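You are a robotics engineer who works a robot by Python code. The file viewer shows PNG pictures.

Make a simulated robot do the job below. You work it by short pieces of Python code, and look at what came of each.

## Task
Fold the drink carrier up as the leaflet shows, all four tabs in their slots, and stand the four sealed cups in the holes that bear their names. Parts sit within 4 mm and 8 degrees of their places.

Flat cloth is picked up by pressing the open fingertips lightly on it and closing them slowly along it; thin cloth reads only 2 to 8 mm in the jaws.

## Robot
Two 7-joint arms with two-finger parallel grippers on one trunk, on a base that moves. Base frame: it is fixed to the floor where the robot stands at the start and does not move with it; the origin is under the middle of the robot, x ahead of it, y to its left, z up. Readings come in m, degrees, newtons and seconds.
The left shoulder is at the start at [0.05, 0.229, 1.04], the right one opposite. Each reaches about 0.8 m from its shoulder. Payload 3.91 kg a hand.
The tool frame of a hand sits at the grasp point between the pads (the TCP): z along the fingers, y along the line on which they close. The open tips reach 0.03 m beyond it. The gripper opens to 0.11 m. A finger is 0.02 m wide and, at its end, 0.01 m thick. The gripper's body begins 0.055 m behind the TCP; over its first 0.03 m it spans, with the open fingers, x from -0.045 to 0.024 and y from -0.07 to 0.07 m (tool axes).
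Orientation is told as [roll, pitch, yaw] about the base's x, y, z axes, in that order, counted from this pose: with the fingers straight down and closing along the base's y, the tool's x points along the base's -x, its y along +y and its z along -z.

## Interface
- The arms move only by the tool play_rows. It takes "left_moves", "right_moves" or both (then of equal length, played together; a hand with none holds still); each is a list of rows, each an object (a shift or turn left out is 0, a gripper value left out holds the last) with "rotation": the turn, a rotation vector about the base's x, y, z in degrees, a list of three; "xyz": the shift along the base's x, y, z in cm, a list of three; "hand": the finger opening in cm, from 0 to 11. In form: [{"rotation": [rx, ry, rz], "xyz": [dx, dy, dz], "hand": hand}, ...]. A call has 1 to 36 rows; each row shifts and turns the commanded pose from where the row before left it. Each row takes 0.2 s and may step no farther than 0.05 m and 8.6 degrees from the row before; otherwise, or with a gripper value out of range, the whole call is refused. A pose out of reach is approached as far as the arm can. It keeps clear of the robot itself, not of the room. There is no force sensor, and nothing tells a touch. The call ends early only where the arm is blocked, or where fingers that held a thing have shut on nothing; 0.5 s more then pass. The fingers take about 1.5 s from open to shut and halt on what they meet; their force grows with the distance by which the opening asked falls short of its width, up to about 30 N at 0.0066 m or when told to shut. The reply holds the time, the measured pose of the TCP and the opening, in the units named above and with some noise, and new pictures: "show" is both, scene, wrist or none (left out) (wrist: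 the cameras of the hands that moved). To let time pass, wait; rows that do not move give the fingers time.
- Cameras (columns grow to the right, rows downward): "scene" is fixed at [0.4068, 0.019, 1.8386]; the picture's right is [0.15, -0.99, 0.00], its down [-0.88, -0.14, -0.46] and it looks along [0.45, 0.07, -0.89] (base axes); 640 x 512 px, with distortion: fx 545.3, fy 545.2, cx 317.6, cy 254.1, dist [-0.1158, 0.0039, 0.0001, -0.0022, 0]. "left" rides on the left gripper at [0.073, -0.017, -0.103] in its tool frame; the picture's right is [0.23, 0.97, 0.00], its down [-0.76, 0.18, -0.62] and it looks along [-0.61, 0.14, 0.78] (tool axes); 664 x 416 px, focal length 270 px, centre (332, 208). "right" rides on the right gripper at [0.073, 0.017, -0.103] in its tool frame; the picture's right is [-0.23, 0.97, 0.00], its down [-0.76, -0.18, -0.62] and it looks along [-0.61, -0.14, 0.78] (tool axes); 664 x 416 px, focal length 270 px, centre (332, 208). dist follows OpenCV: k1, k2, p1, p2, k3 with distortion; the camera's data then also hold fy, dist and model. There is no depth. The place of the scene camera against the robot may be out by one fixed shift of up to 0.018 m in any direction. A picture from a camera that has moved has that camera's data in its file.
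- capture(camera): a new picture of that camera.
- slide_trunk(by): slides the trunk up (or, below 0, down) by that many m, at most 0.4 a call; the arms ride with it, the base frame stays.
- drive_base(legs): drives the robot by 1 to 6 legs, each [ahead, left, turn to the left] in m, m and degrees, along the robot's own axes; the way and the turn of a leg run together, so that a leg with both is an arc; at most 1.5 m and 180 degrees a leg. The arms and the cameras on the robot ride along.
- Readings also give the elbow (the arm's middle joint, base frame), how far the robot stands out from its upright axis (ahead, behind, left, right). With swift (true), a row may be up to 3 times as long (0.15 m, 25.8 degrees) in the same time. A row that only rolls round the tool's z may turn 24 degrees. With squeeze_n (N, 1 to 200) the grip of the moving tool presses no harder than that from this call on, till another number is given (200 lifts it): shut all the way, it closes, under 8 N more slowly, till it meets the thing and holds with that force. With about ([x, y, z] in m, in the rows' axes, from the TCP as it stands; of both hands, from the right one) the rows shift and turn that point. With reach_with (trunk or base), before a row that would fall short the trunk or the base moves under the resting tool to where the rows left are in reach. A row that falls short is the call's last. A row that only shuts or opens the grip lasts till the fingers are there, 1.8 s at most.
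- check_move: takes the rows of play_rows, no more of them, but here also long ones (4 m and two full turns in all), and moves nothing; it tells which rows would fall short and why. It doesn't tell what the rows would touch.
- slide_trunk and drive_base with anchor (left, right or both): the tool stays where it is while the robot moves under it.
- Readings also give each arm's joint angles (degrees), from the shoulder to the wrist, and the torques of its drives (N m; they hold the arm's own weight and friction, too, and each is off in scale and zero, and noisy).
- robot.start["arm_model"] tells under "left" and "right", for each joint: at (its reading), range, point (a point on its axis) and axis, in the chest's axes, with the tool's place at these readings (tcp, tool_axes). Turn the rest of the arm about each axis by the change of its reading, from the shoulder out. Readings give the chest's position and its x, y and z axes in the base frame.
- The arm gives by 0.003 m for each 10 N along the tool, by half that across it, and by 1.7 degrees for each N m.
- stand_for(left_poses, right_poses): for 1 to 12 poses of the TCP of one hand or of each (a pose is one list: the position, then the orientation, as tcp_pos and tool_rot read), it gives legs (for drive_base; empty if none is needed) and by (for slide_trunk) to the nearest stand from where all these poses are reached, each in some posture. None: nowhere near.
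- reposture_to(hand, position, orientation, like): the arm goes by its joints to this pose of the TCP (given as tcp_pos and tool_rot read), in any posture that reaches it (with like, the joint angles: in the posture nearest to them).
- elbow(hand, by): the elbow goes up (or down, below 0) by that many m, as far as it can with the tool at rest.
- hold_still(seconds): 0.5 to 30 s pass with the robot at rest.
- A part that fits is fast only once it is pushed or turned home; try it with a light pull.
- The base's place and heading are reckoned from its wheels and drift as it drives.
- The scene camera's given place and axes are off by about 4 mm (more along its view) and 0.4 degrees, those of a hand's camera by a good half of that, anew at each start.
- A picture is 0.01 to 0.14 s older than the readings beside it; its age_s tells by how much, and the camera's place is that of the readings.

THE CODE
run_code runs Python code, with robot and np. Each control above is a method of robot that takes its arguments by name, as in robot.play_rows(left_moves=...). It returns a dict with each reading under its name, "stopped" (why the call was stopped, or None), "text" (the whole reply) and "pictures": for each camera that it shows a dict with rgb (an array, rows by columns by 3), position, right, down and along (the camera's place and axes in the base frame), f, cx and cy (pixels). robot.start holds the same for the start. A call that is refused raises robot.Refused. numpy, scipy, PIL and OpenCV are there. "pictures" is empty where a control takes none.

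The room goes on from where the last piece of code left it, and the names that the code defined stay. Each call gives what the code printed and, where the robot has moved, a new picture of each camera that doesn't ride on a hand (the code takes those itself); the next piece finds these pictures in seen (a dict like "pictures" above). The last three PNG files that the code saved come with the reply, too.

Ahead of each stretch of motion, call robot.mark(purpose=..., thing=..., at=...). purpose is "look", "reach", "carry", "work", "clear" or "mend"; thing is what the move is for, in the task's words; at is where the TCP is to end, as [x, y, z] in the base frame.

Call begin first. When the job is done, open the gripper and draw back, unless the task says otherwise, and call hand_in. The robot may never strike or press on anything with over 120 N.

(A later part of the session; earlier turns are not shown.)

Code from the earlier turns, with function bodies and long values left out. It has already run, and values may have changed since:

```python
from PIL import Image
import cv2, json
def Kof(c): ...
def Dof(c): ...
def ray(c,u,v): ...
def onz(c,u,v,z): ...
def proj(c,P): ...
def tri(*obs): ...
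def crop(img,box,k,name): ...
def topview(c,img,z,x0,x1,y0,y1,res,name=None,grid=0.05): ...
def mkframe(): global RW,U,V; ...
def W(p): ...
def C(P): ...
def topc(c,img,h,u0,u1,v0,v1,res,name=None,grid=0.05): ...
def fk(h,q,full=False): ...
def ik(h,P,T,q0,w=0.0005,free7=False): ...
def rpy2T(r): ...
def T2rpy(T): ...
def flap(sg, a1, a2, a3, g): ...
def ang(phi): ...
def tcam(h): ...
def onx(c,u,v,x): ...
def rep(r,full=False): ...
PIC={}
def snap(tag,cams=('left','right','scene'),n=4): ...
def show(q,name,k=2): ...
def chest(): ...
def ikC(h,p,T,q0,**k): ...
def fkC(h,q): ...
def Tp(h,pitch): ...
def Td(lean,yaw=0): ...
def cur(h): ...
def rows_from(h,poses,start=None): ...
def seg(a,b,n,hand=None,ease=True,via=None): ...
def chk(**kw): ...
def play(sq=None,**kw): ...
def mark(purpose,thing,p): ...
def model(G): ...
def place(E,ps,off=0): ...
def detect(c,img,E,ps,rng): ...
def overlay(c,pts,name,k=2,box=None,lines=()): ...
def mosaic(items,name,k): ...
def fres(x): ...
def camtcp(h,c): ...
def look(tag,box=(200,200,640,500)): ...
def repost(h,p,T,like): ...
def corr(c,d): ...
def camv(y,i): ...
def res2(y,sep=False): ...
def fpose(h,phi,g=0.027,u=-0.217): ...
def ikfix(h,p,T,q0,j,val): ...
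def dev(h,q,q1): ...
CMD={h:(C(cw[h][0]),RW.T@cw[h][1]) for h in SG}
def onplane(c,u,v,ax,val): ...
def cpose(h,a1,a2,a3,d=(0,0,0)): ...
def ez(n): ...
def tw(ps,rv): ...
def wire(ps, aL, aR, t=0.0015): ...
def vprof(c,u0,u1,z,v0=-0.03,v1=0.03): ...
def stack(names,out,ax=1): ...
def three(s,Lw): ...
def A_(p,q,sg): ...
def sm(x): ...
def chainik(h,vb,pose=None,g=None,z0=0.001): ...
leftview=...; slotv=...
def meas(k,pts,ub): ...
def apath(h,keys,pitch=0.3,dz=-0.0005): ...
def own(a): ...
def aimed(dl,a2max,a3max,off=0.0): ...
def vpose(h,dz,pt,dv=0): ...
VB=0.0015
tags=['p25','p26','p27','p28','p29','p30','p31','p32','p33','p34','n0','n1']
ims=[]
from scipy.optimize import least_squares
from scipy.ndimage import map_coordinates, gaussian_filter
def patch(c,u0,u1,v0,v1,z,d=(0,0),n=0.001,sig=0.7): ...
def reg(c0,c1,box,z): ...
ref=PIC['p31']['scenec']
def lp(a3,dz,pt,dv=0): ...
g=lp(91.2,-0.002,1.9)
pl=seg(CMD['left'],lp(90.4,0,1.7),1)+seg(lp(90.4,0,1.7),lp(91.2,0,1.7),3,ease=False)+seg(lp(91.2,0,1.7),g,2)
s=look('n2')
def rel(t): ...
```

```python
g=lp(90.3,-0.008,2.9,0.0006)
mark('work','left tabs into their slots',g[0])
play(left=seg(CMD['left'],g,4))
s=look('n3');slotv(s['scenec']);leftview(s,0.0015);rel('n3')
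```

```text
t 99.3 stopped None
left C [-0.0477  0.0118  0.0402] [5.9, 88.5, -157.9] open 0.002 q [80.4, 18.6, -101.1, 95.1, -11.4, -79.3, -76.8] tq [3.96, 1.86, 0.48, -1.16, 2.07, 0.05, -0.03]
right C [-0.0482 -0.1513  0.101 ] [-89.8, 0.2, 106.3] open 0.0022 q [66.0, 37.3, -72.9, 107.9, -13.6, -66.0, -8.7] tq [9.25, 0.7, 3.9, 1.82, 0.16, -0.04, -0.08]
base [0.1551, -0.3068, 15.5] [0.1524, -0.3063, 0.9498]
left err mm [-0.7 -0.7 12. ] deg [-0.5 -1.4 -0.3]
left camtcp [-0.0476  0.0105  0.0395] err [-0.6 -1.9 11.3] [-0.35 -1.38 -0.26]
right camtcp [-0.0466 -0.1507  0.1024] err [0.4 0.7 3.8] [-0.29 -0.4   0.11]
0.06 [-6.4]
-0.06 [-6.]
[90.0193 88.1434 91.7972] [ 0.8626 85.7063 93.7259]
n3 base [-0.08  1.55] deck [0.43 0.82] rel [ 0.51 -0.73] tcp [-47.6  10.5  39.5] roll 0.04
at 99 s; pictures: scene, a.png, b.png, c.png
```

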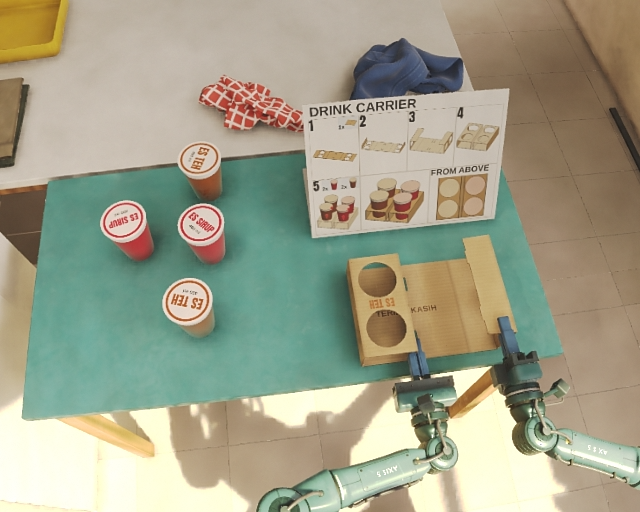

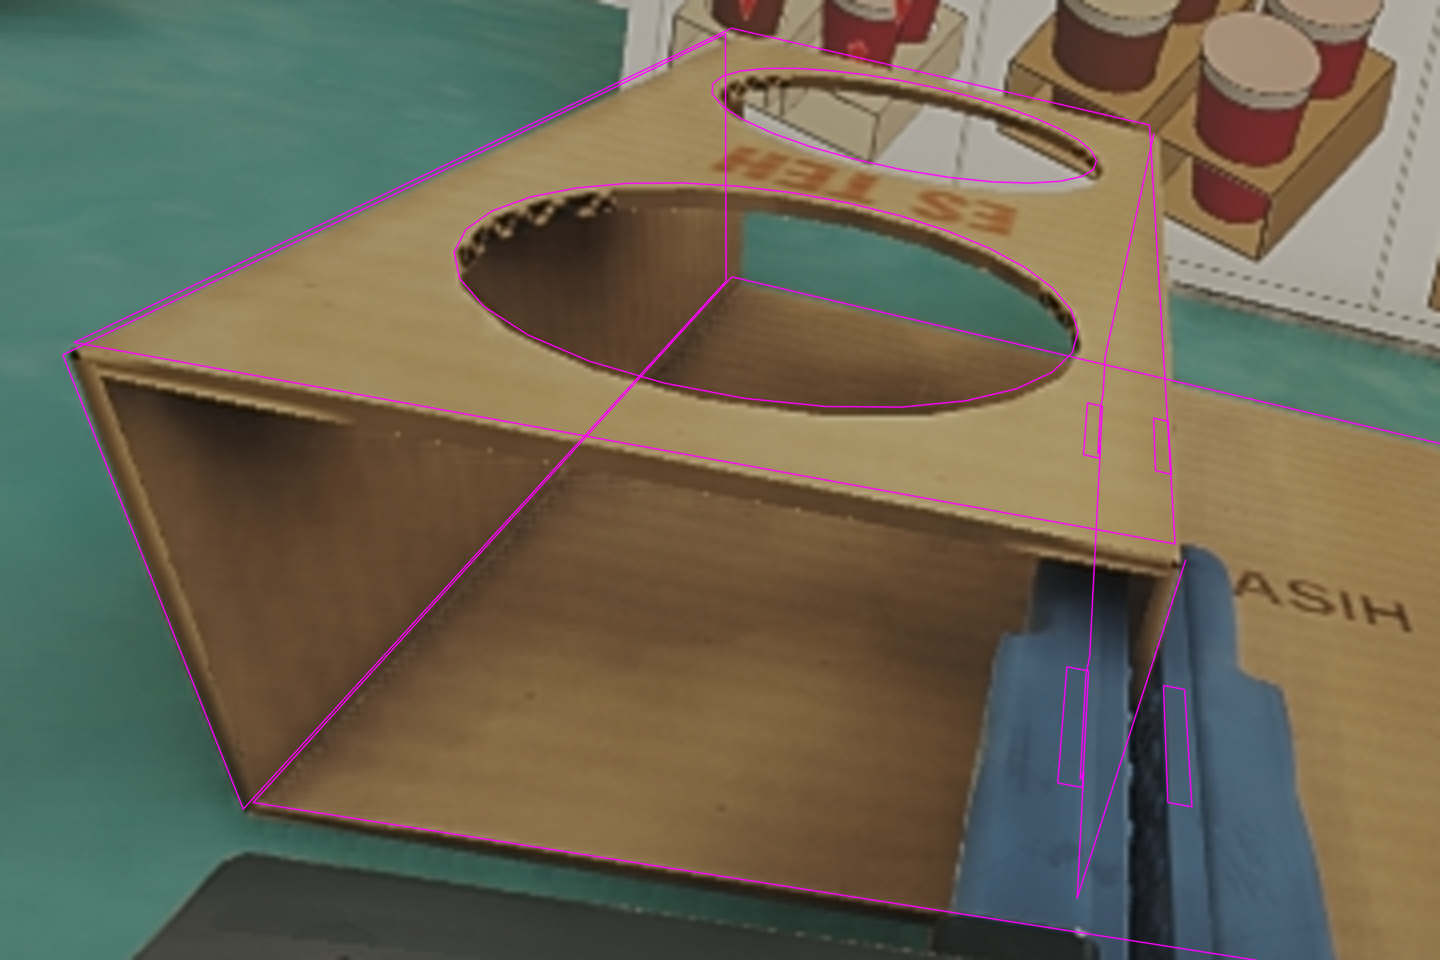

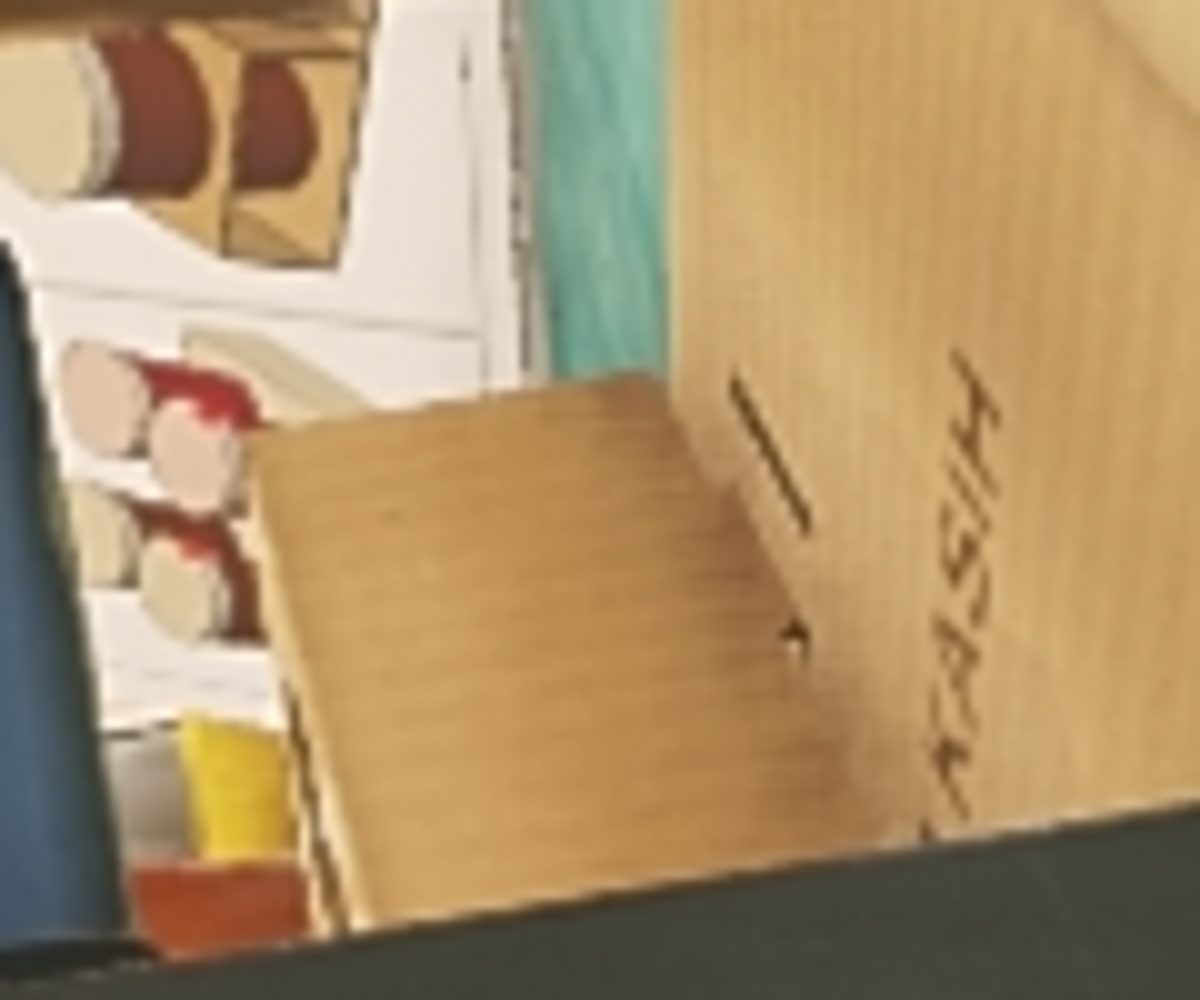

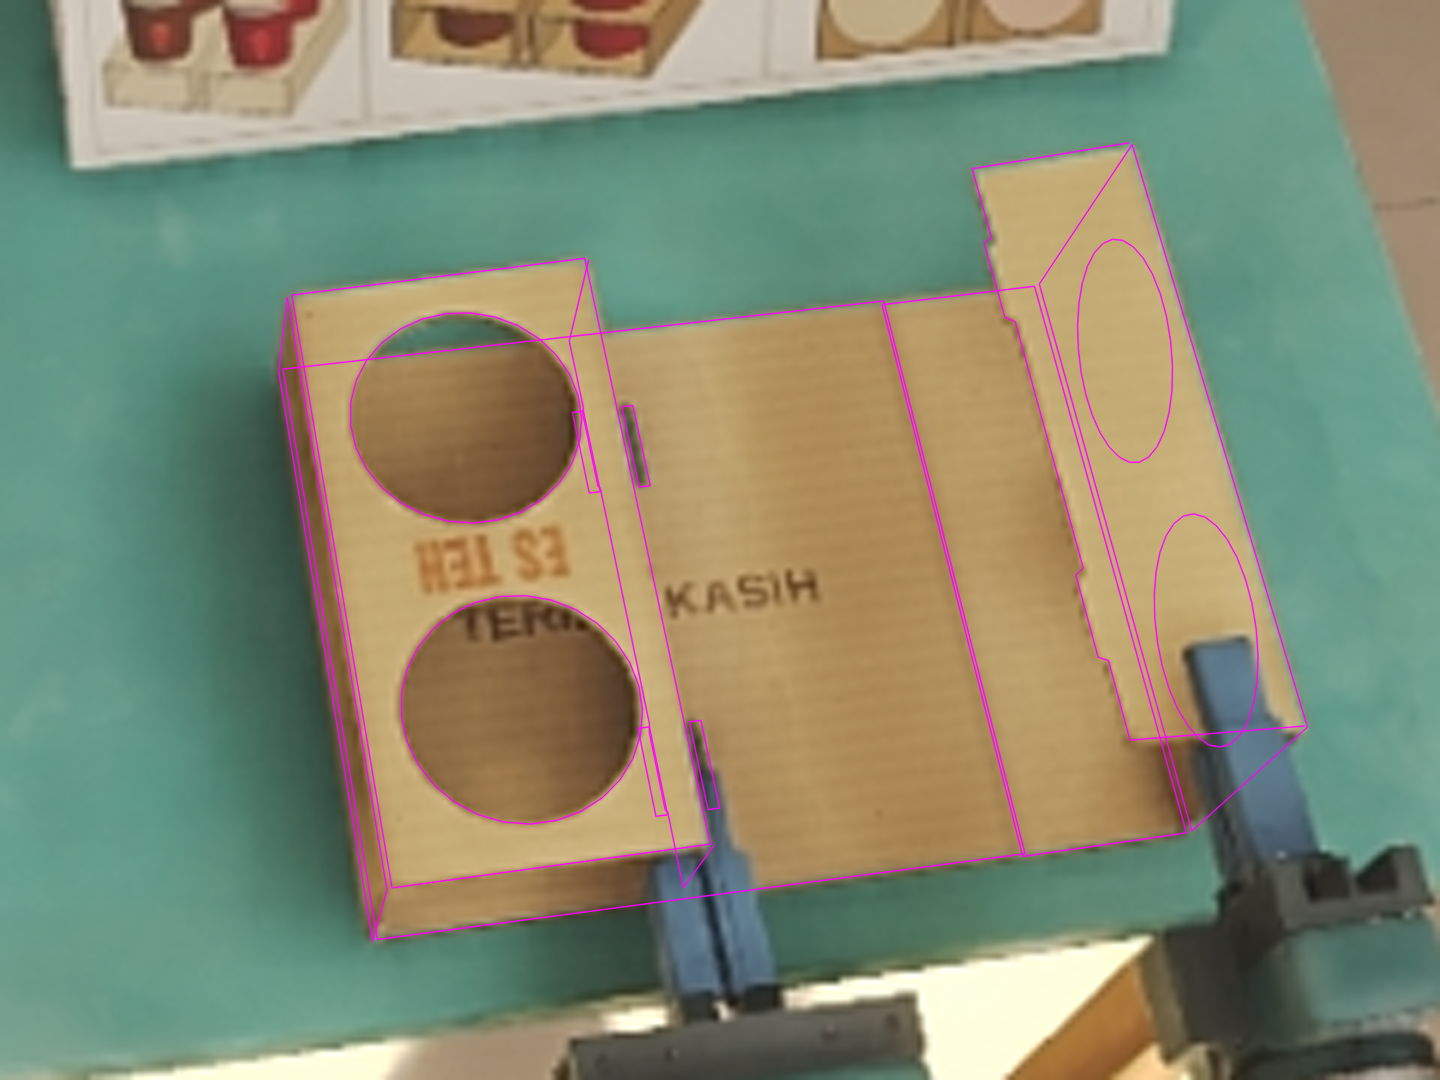

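```python
pl=apath('left',[(88,90,90.5),((81,90,91.2),3),((88,90,91.2),4)],pitch=1.7,dz=0)
mark('mend','left tabs into their slots',pl[-1][0])
pl=seg(CMD['left'],tw(cpose('left',88,90,90.5,(0,VB,0)),[0,1.7,0]),2,ease=False)+pl
play(left=pl)
s=look('n4');slotv(s['scenec']);leftview(s,0.0015);rel('n4')
```

```text
t 101.4 stopped None
left C [-0.0473  0.0132  0.041 ] [26.0, 88.4, -137.7] open 0.002 q [81.2, 19.0, -101.5, 95.8, -10.9, -79.4, -76.0] tq [13.78, 0.41, 5.59, 0.19, -0.68, -0.74, -0.07]
right C [-0.048  -0.1511  0.1009] [-89.6, 0.2, 106.4] open 0.0022 q [66.0, 37.4, -72.9, 108.1, -13.6, -66.2, -8.8] tq [8.98, 1.15, 3.51, 1.04, 0.42, 0.0, -0.07]
base [0.1551, -0.3068, 15.4] [0.1526, -0.3062, 0.9505]
left err mm [-0.3 -0.3  1.3] deg [ 0.1 -0.3 -0. ]
left camtcp [-0.0475  0.0125  0.041 ] err [-0.5 -0.9  1.3] [ 0.14 -0.16 -0.06]
right camtcp [-0.0464 -0.1505  0.1023] err [0.6 0.9 3.7] [-0.32 -0.38  0.14]
0.06 [-5.4]
-0.06 [-4.4]
[87.8441 89.419  92.0778] [ 0.8057 85.8842 93.6268]
n4 base [0.13 2.28] deck [1.2  3.11] rel [1.06 0.83] tcp [-47.5  12.5  41. ] roll 0.66
at 101 s; pictures: scene, a.png, b.png, c.png
```

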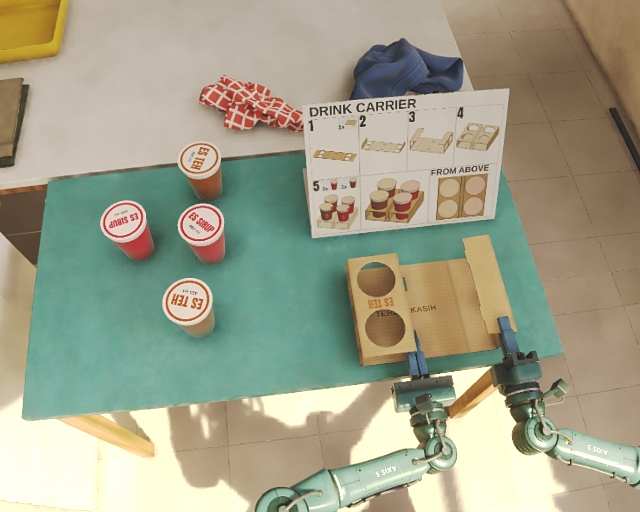

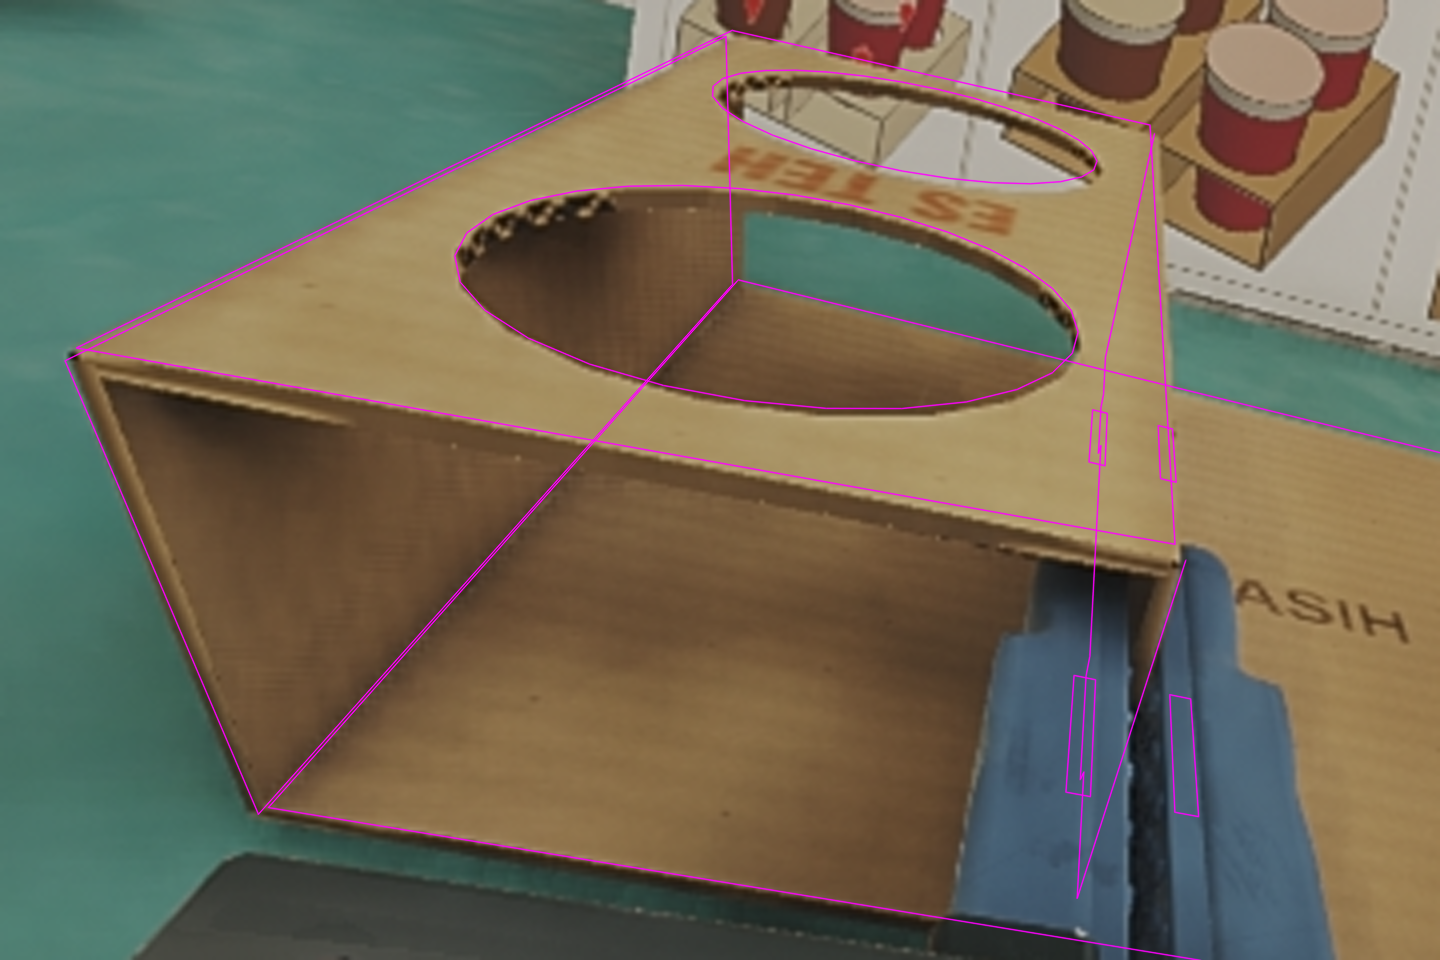

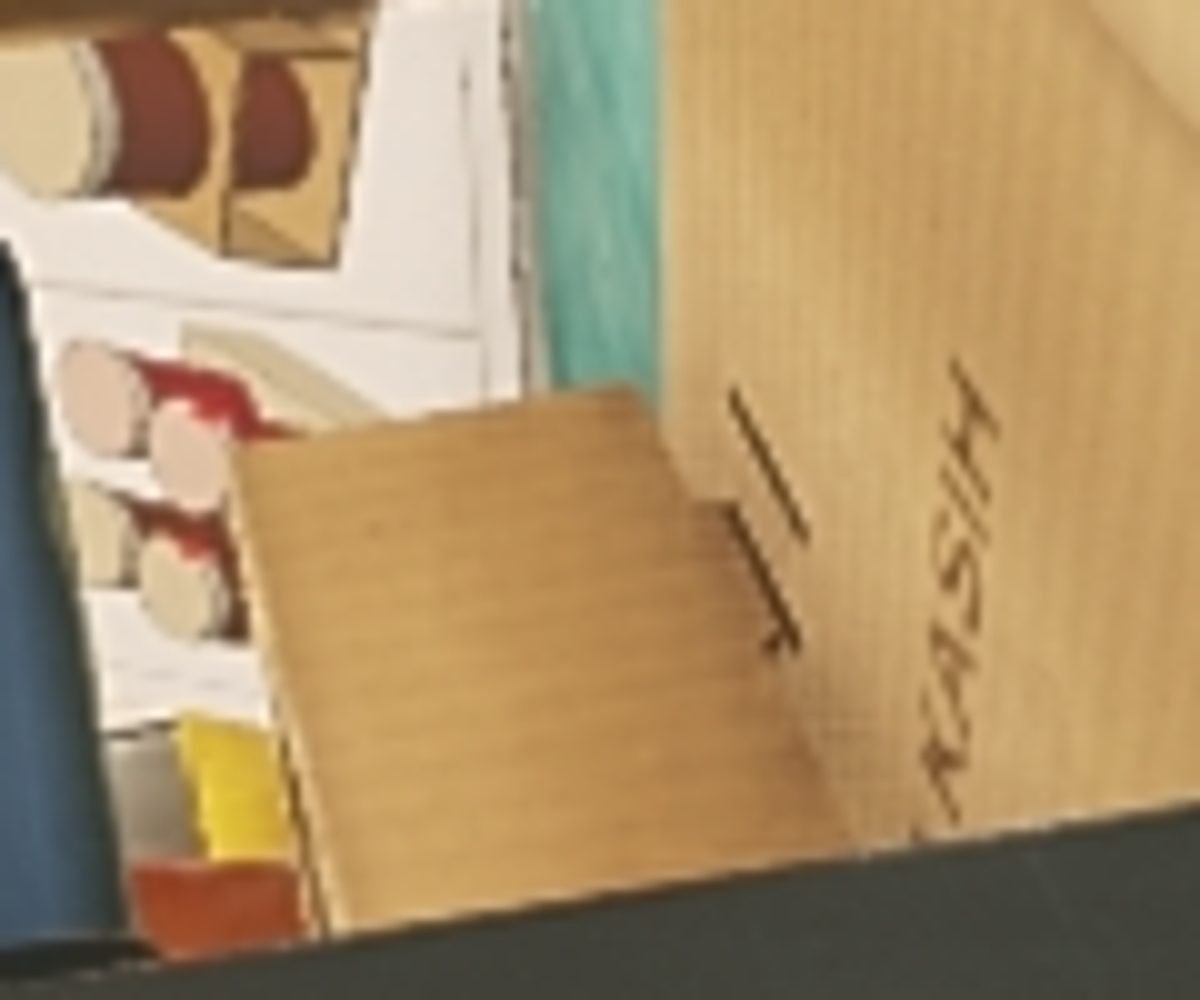

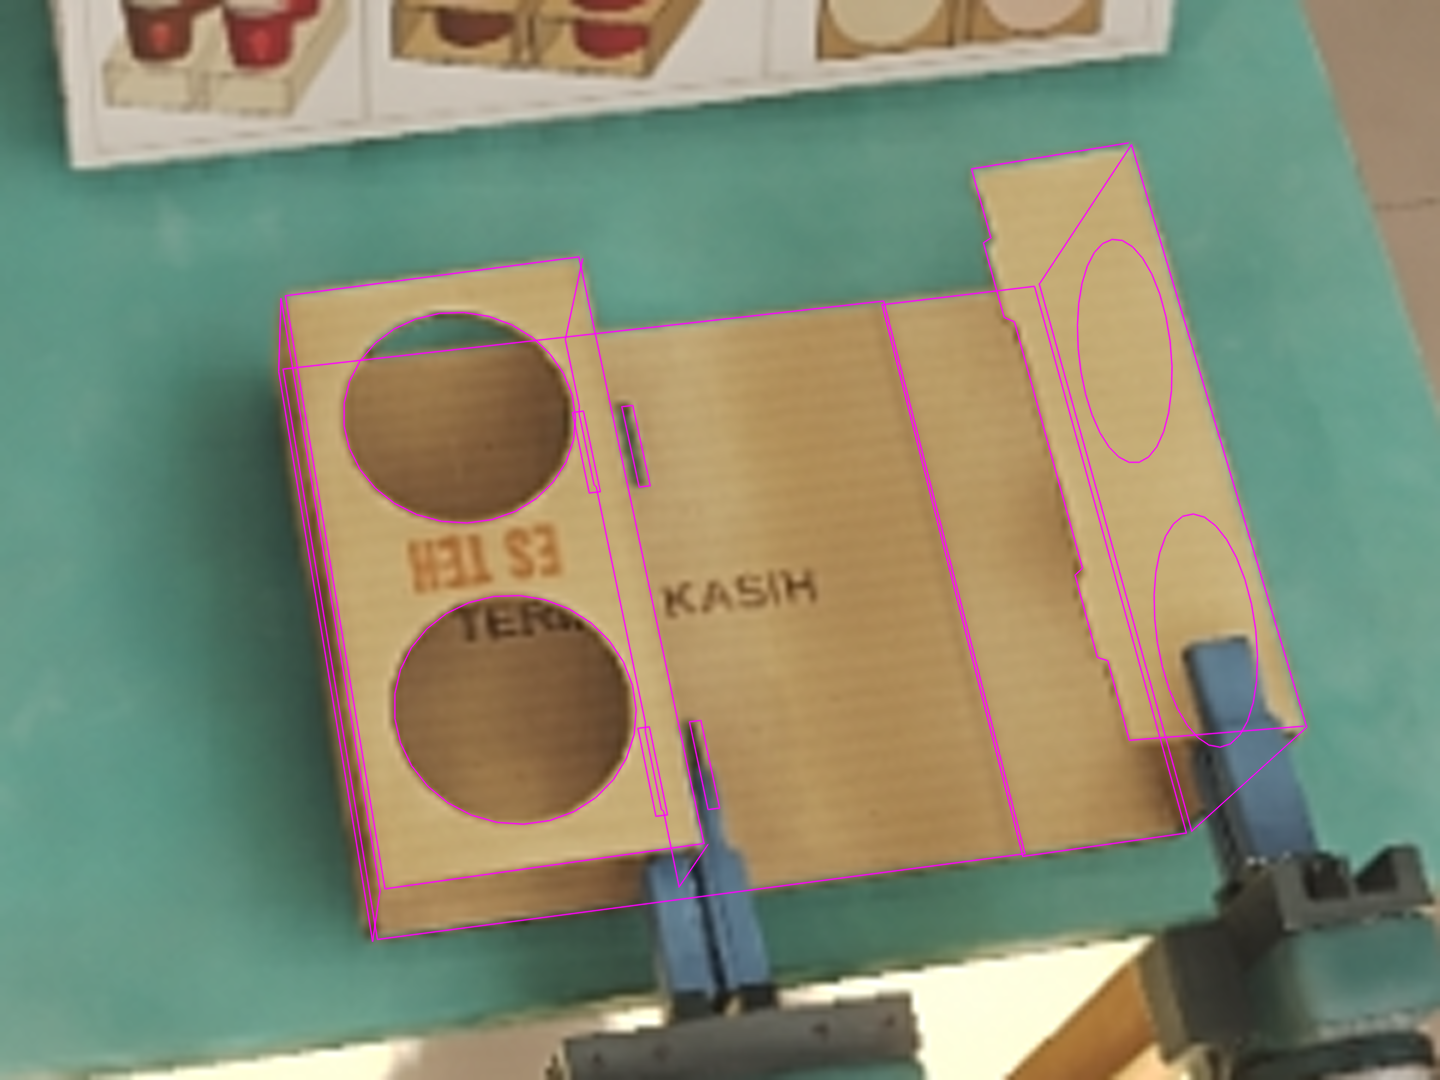

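```python
VB=0.0027
g=lp(90,-0.004,2.1)
mark('work','left tabs into their slots',g[0])
m=lp(90.4,0,1.7,-0.0004)
play(left=seg(CMD['left'],m,3,ease=False)+seg(m,g,2))
s=look('n5');slotv(s['scenec']);leftview(s,0.0027);rel('n5')
```

```text
t 102.8 stopped None
left C [-0.0457  0.012   0.0362] [-11.1, 88.5, -174.9] open 0.002 q [80.8, 18.6, -102.0, 95.2, -11.3, -79.4, -76.4] tq [9.99, 0.71, 4.09, -0.82, 0.29, -0.54, 0.05]
right C [-0.048  -0.1512  0.1009] [-89.6, 0.1, 106.4] open 0.0022 q [66.0, 37.4, -72.9, 108.0, -13.6, -66.0, -8.7] tq [9.04, 1.09, 3.6, 1.28, 0.35, -0.08, -0.09]
base [0.1551, -0.3069, 15.4] [0.1522, -0.3063, 0.9506]
left err mm [ 1.3 -0.9  4. ] deg [ 0.3 -0.6 -0.3]
left camtcp [-0.0472  0.0116  0.0363] err [-0.2 -1.3  4.1] [ 0.37 -0.52 -0.23]
right camtcp [-0.0463 -0.1507  0.1023] err [0.7 0.7 3.7] [-0.28 -0.39  0.17]
0.06 [-4.9]
-0.06 [-4.3]
[90.2087 89.7174 90.4513] [ 0.8348 85.0639 94.3835]
n5 base [0.06 2.88] deck [-0.05  2.05] rel [-0.11 -0.83] tcp [-47.2  11.6  36.3] roll -0.38
at 103 s; pictures: scene, a.png, b.png, c.png
```

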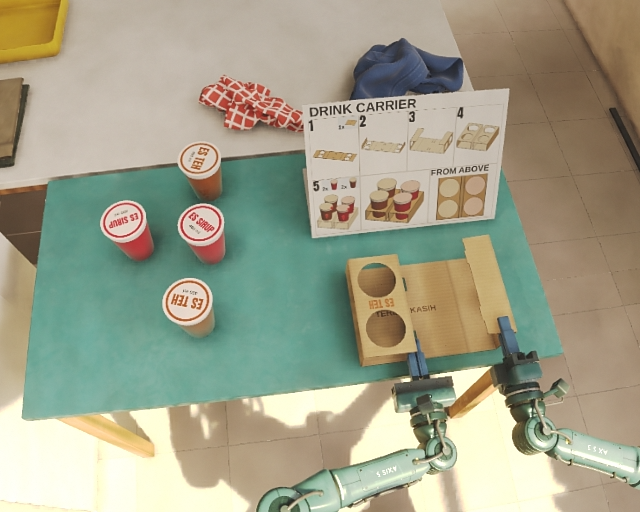

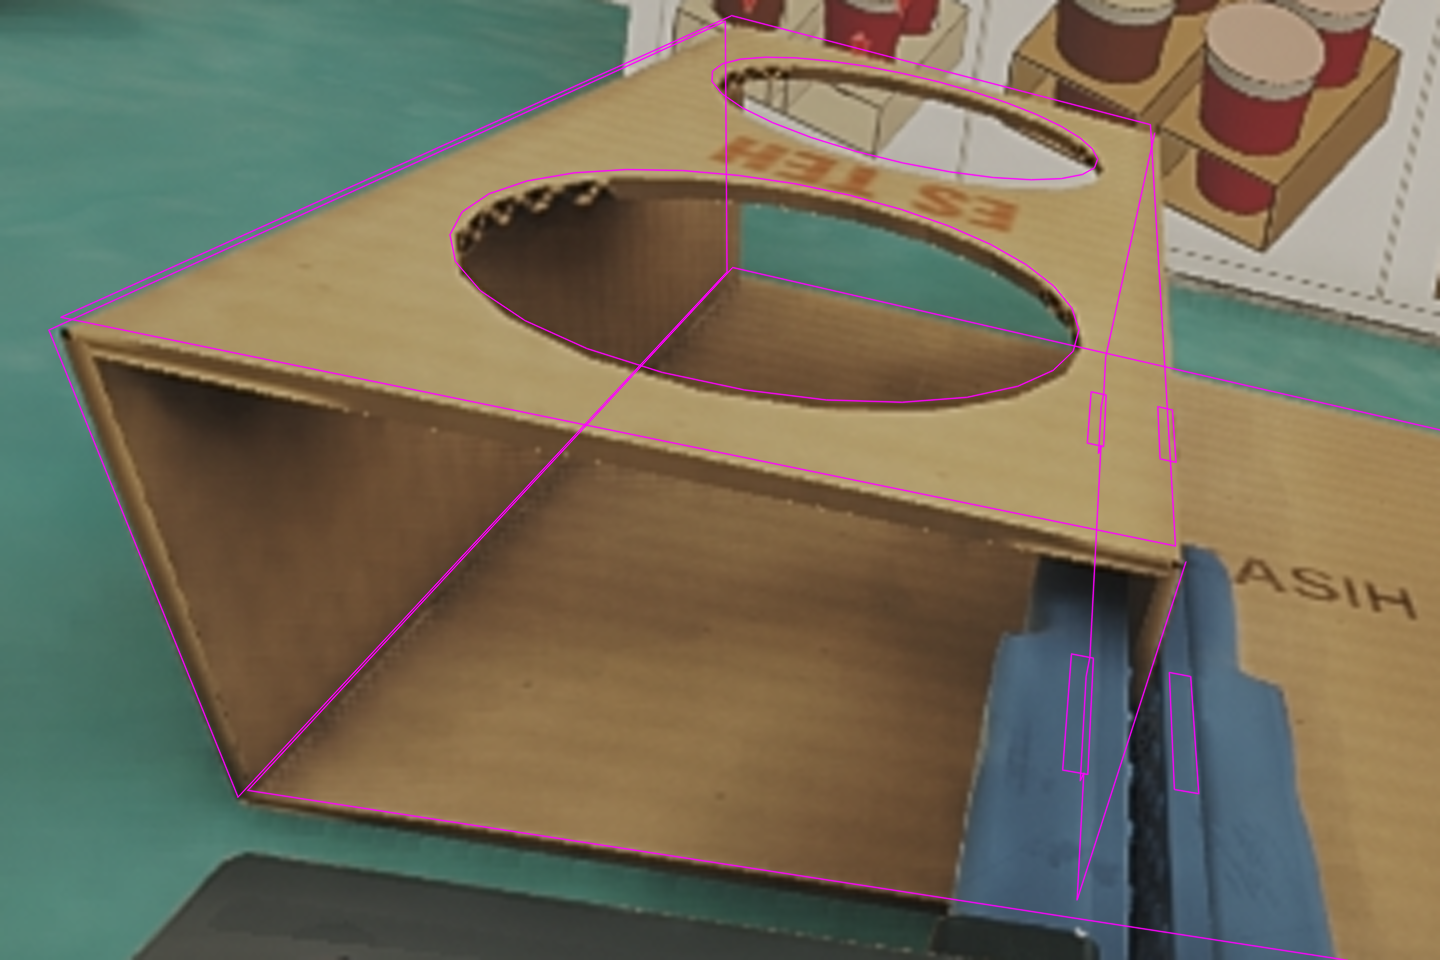

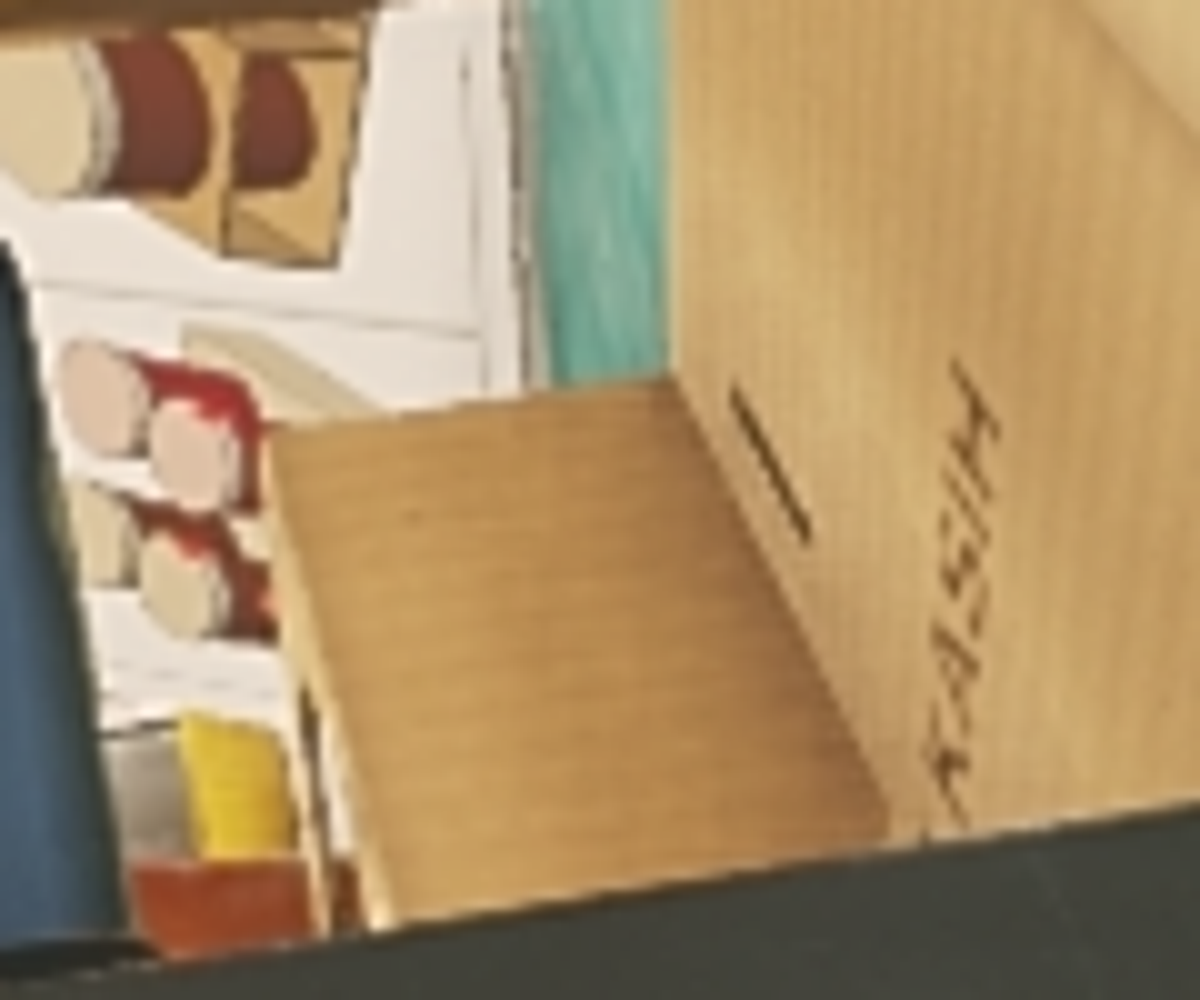

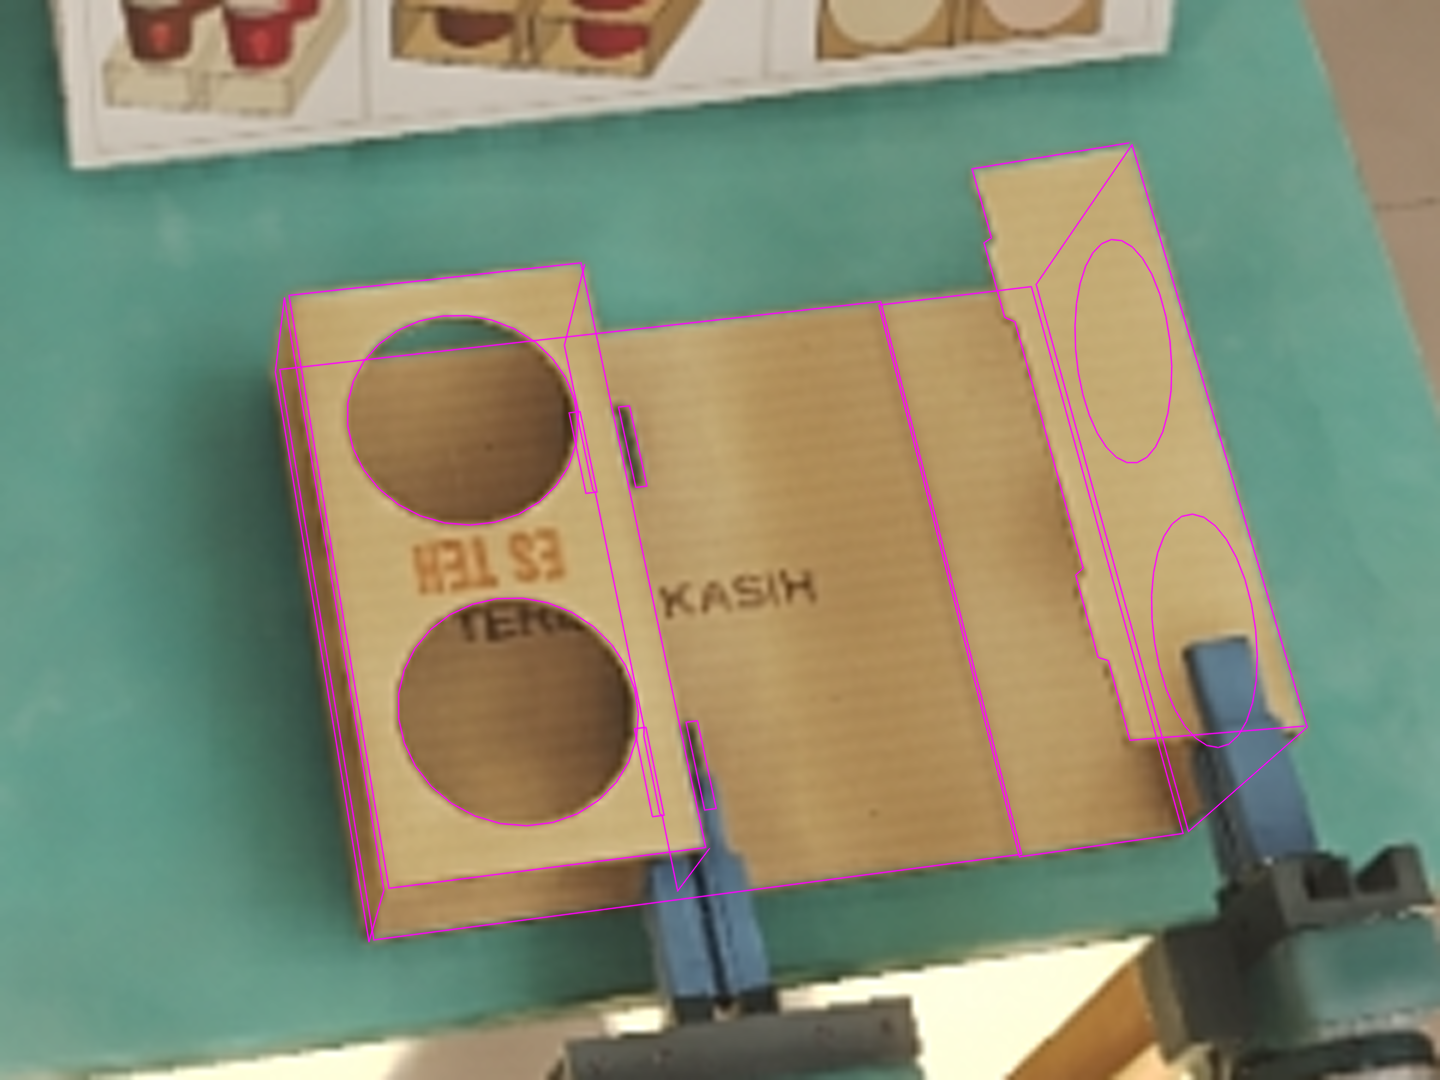

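```python
VB=0.003
g=lp(90,-0.016,3.9);up=lp(90,0.0025,1.7)
mark('work','left tabs: press home and check with a light pull',up[0])
play(left=seg(CMD['left'],g,4)+[g,g]+seg(g,up,5))
s=look('n6');slotv(s['scenec']);leftview(s,0.003);rel('n6')
```

```text
t 105.4 stopped None
left C [-0.0461  0.0118  0.0403] [1.0, 88.5, -162.8] open 0.002 q [80.9, 18.8, -101.4, 95.5, -11.1, -79.4, -76.8] tq [13.71, 1.09, 6.14, 0.0, -0.83, -0.79, -0.05]
right C [-0.0483 -0.1511  0.1009] [-89.6, 0.2, 106.3] open 0.0022 q [66.0, 37.3, -72.9, 108.1, -13.6, -66.4, -8.7] tq [9.0, 1.18, 3.9, 1.16, 0.28, 0.08, -0.08]
base [0.1551, -0.3068, 15.4] [0.1525, -0.3061, 0.9504]
left err mm [ 0.9 -1.4  1.6] deg [-0.  -0.2 -0.3]
left camtcp [-0.0458  0.0128  0.0401] err [ 1.2 -0.4  1.4] [ 0.08 -0.17 -0.23]
right camtcp [-0.0466 -0.1505  0.1022] err [0.4 0.9 3.6] [-0.3  -0.38 -0.01]
0.06 [-5.1]
-0.06 [-4.4]
[89.3585 88.4432 92.2807] [ 0.817  84.9954 94.4853]
n6 base [0.37 2.54] deck [1.38 1.8 ] rel [ 1.01 -0.74] tcp [-45.8  12.8  40.1] roll -0.08
at 105 s; pictures: scene, a.png, b.png, c.png
```

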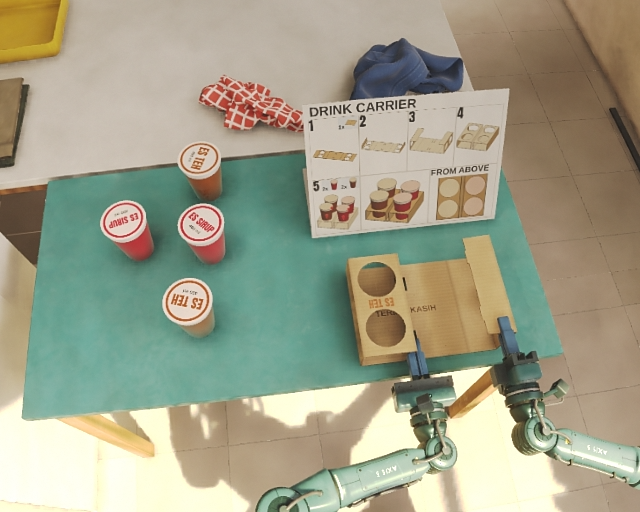

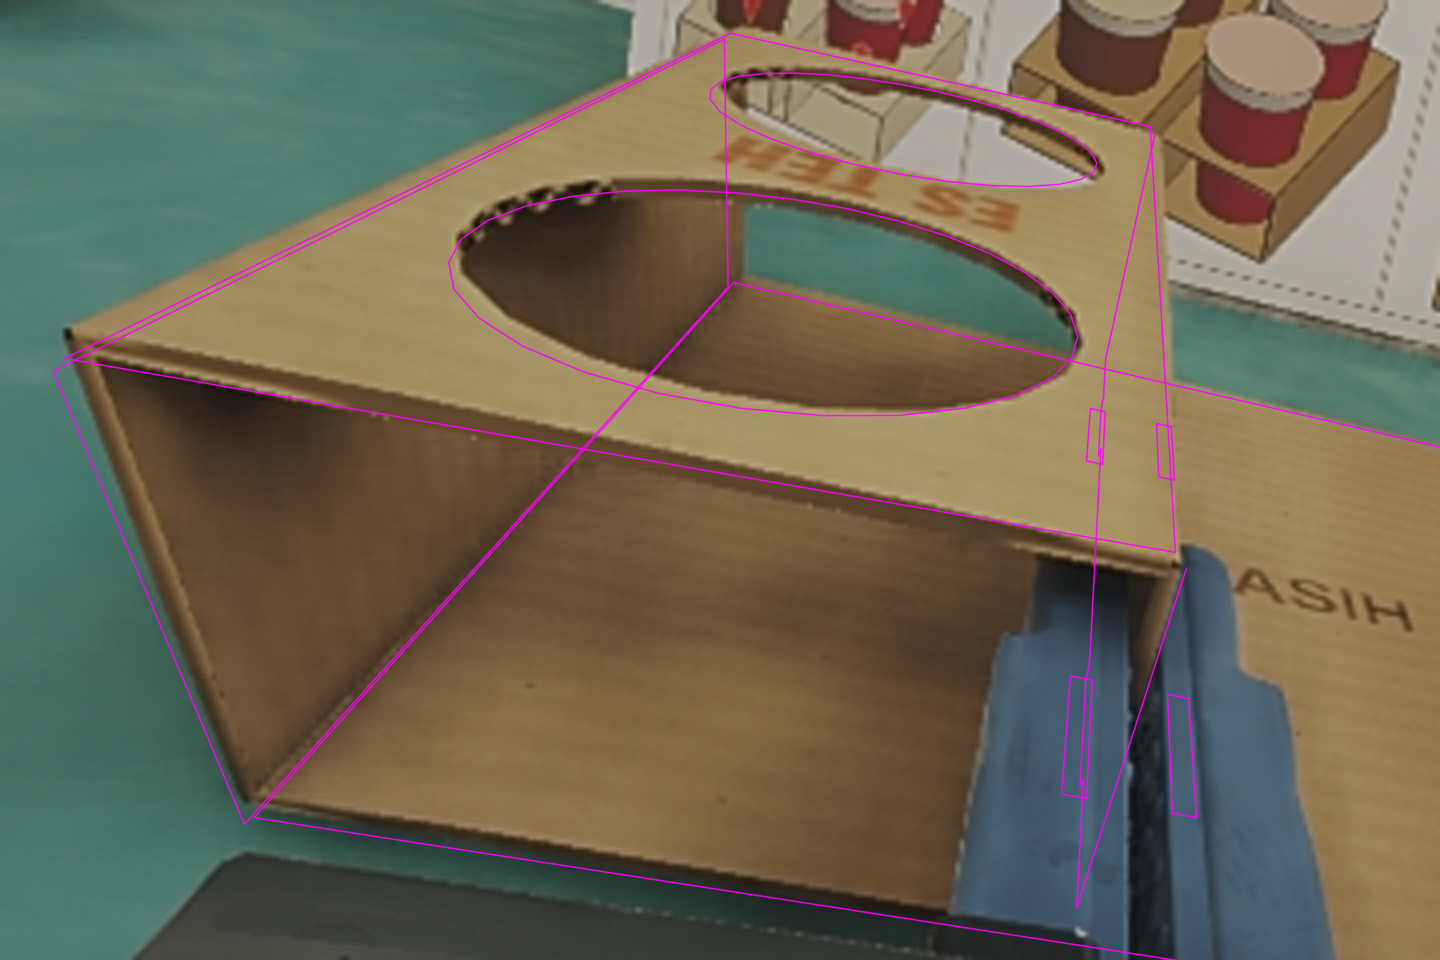

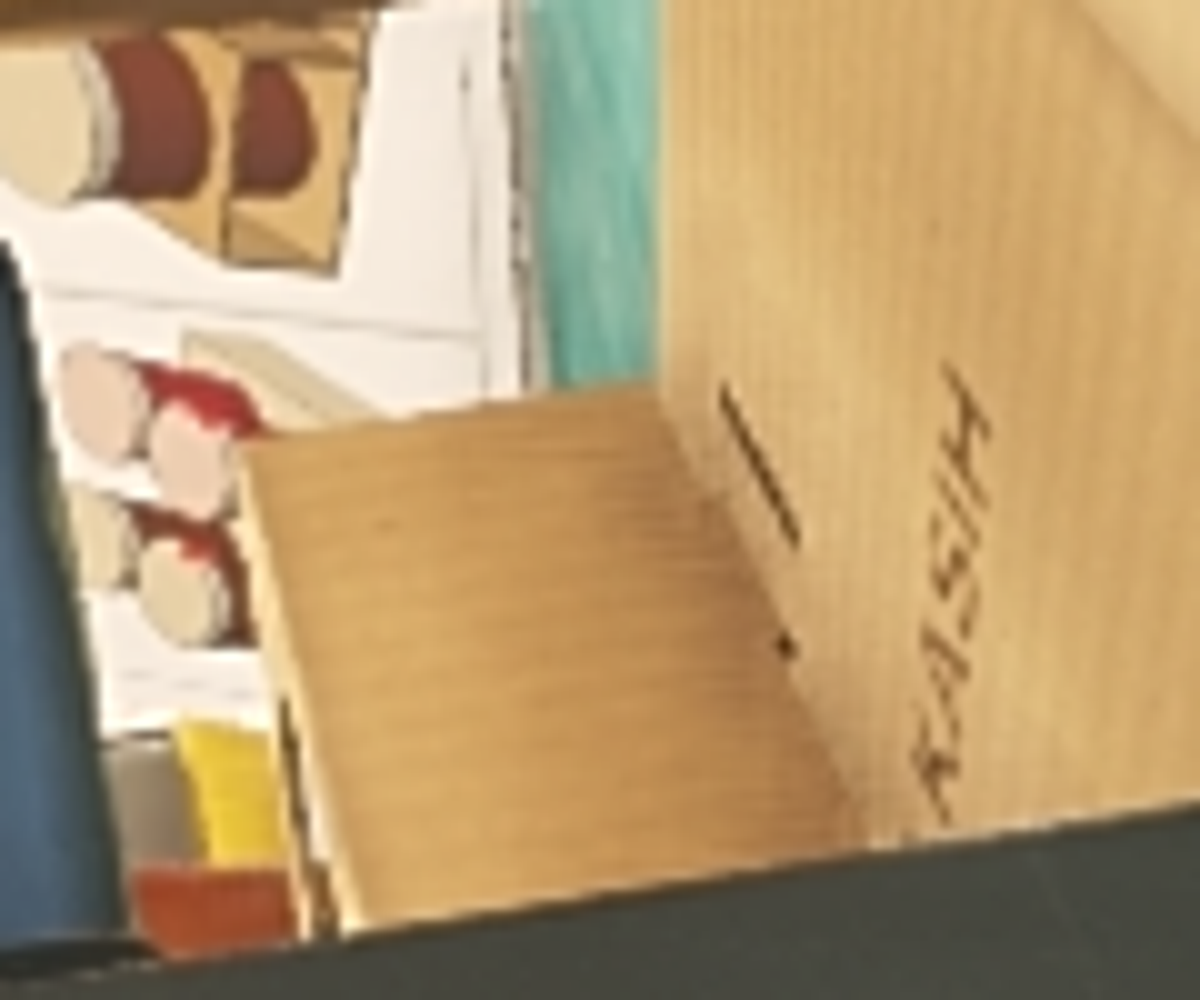

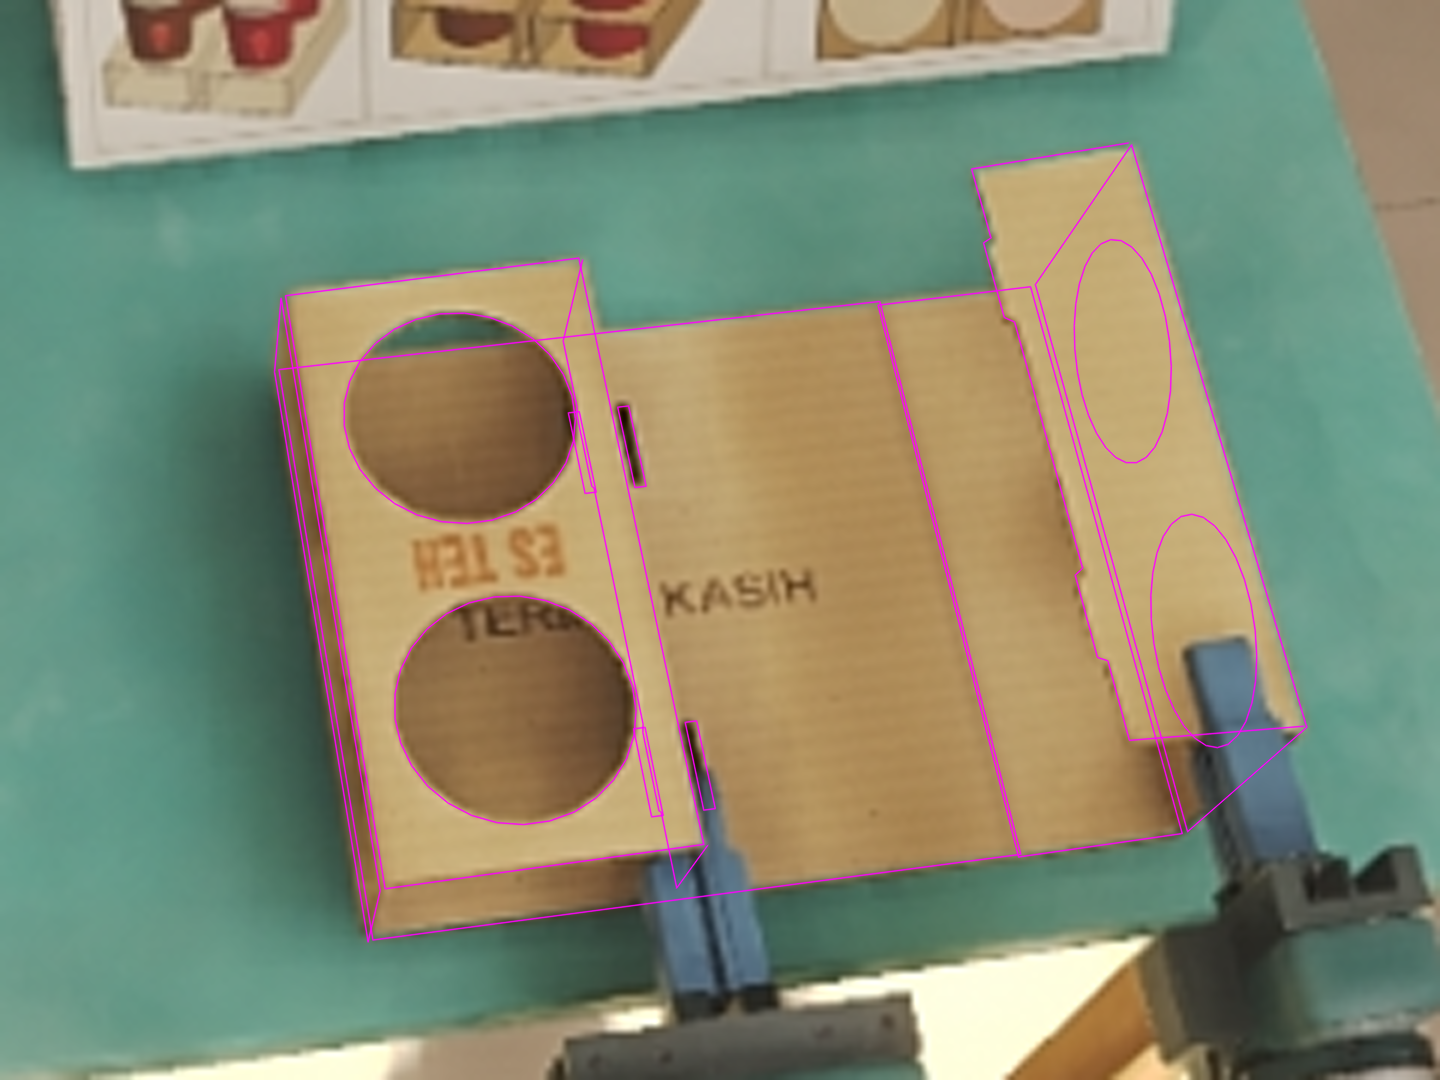

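```python
g=lp(90,-0.005,2.2);g2=lp(90,-0.002,1.8)
mark('work','left tabs: seat flush',g2[0])
play(left=seg(CMD['left'],g,3)+seg(g,g2,1))
print(cur('left')[0])
if cur('left')[0][2]<0.0375:
    mark('clear','left flap of the drink carrier',g2[0])
    play(left=[(g2[0],g2[1],1.6)])
s=look('n7');slotv(s['scenec']);leftview(s,0.003);rel('n7')
```

```text
t 106.3 stopped None
left C [-0.0474  0.0122  0.0367] [-7.6, 88.4, -171.4] open 0.002 q [80.5, 18.7, -101.6, 95.2, -11.5, -79.3, -76.7] tq [12.6, 1.29, 5.21, -0.3, -0.08, -0.8, 0.08]
right C [-0.0482 -0.1513  0.1009] [-89.6, 0.2, 106.3] open 0.0022 q [66.0, 37.3, -72.9, 108.0, -13.6, -66.3, -8.7] tq [9.38, 1.51, 3.63, 1.59, 0.47, 0.01, -0.13]
base [0.1551, -0.3069, 15.4] [0.1523, -0.3063, 0.9506]
left err mm [-0.4 -1.   2.5] deg [ 0.2 -0.2 -0.3]
[-0.0474  0.0122  0.0367]
t 107.0 stopped None
left C [-0.0467  0.0142  0.0334] [2.1, 88.4, -161.4] open 0.016 q [80.3, 18.6, -101.5, 94.9, -11.6, -79.5, -76.4] tq [13.99, -0.45, 5.68, 1.33, -0.79, -0.37, -0.05]
right C [-0.0481 -0.1511  0.1009] [-89.6, 0.3, 106.3] open 0.0022 q [66.0, 37.3, -72.9, 108.1, -13.6, -66.3, -8.8] tq [9.0, 1.05, 3.6, 0.84, 0.37, 0.05, -0.08]
base [0.1551, -0.3068, 15.4] [0.1526, -0.3061, 0.9505]
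left err mm [ 0.3  1.  -0.8] deg [-0.1 -0.2 -0. ]
left camtcp [-0.0471  0.0139  0.0338] err [-0.1  0.7 -0.4] [ 0.14 -0.17  0.08]
right camtcp [-0.0465 -0.1505  0.1022] err [0.5 0.9 3.6] [-0.33 -0.39  0.  ]
0.06 [-5.]
-0.06 [-4.1]
[88.159  93.1704 88.8077] [ 0.8024 85.0085 94.5178]
n7 base [0.22 2.88] deck [0.36 1.97] rel [ 0.15 -0.91] tcp [-47.1  13.9  33.8] roll -0.14
at 107 s; pictures: scene, a.png, b.png, c.png
```

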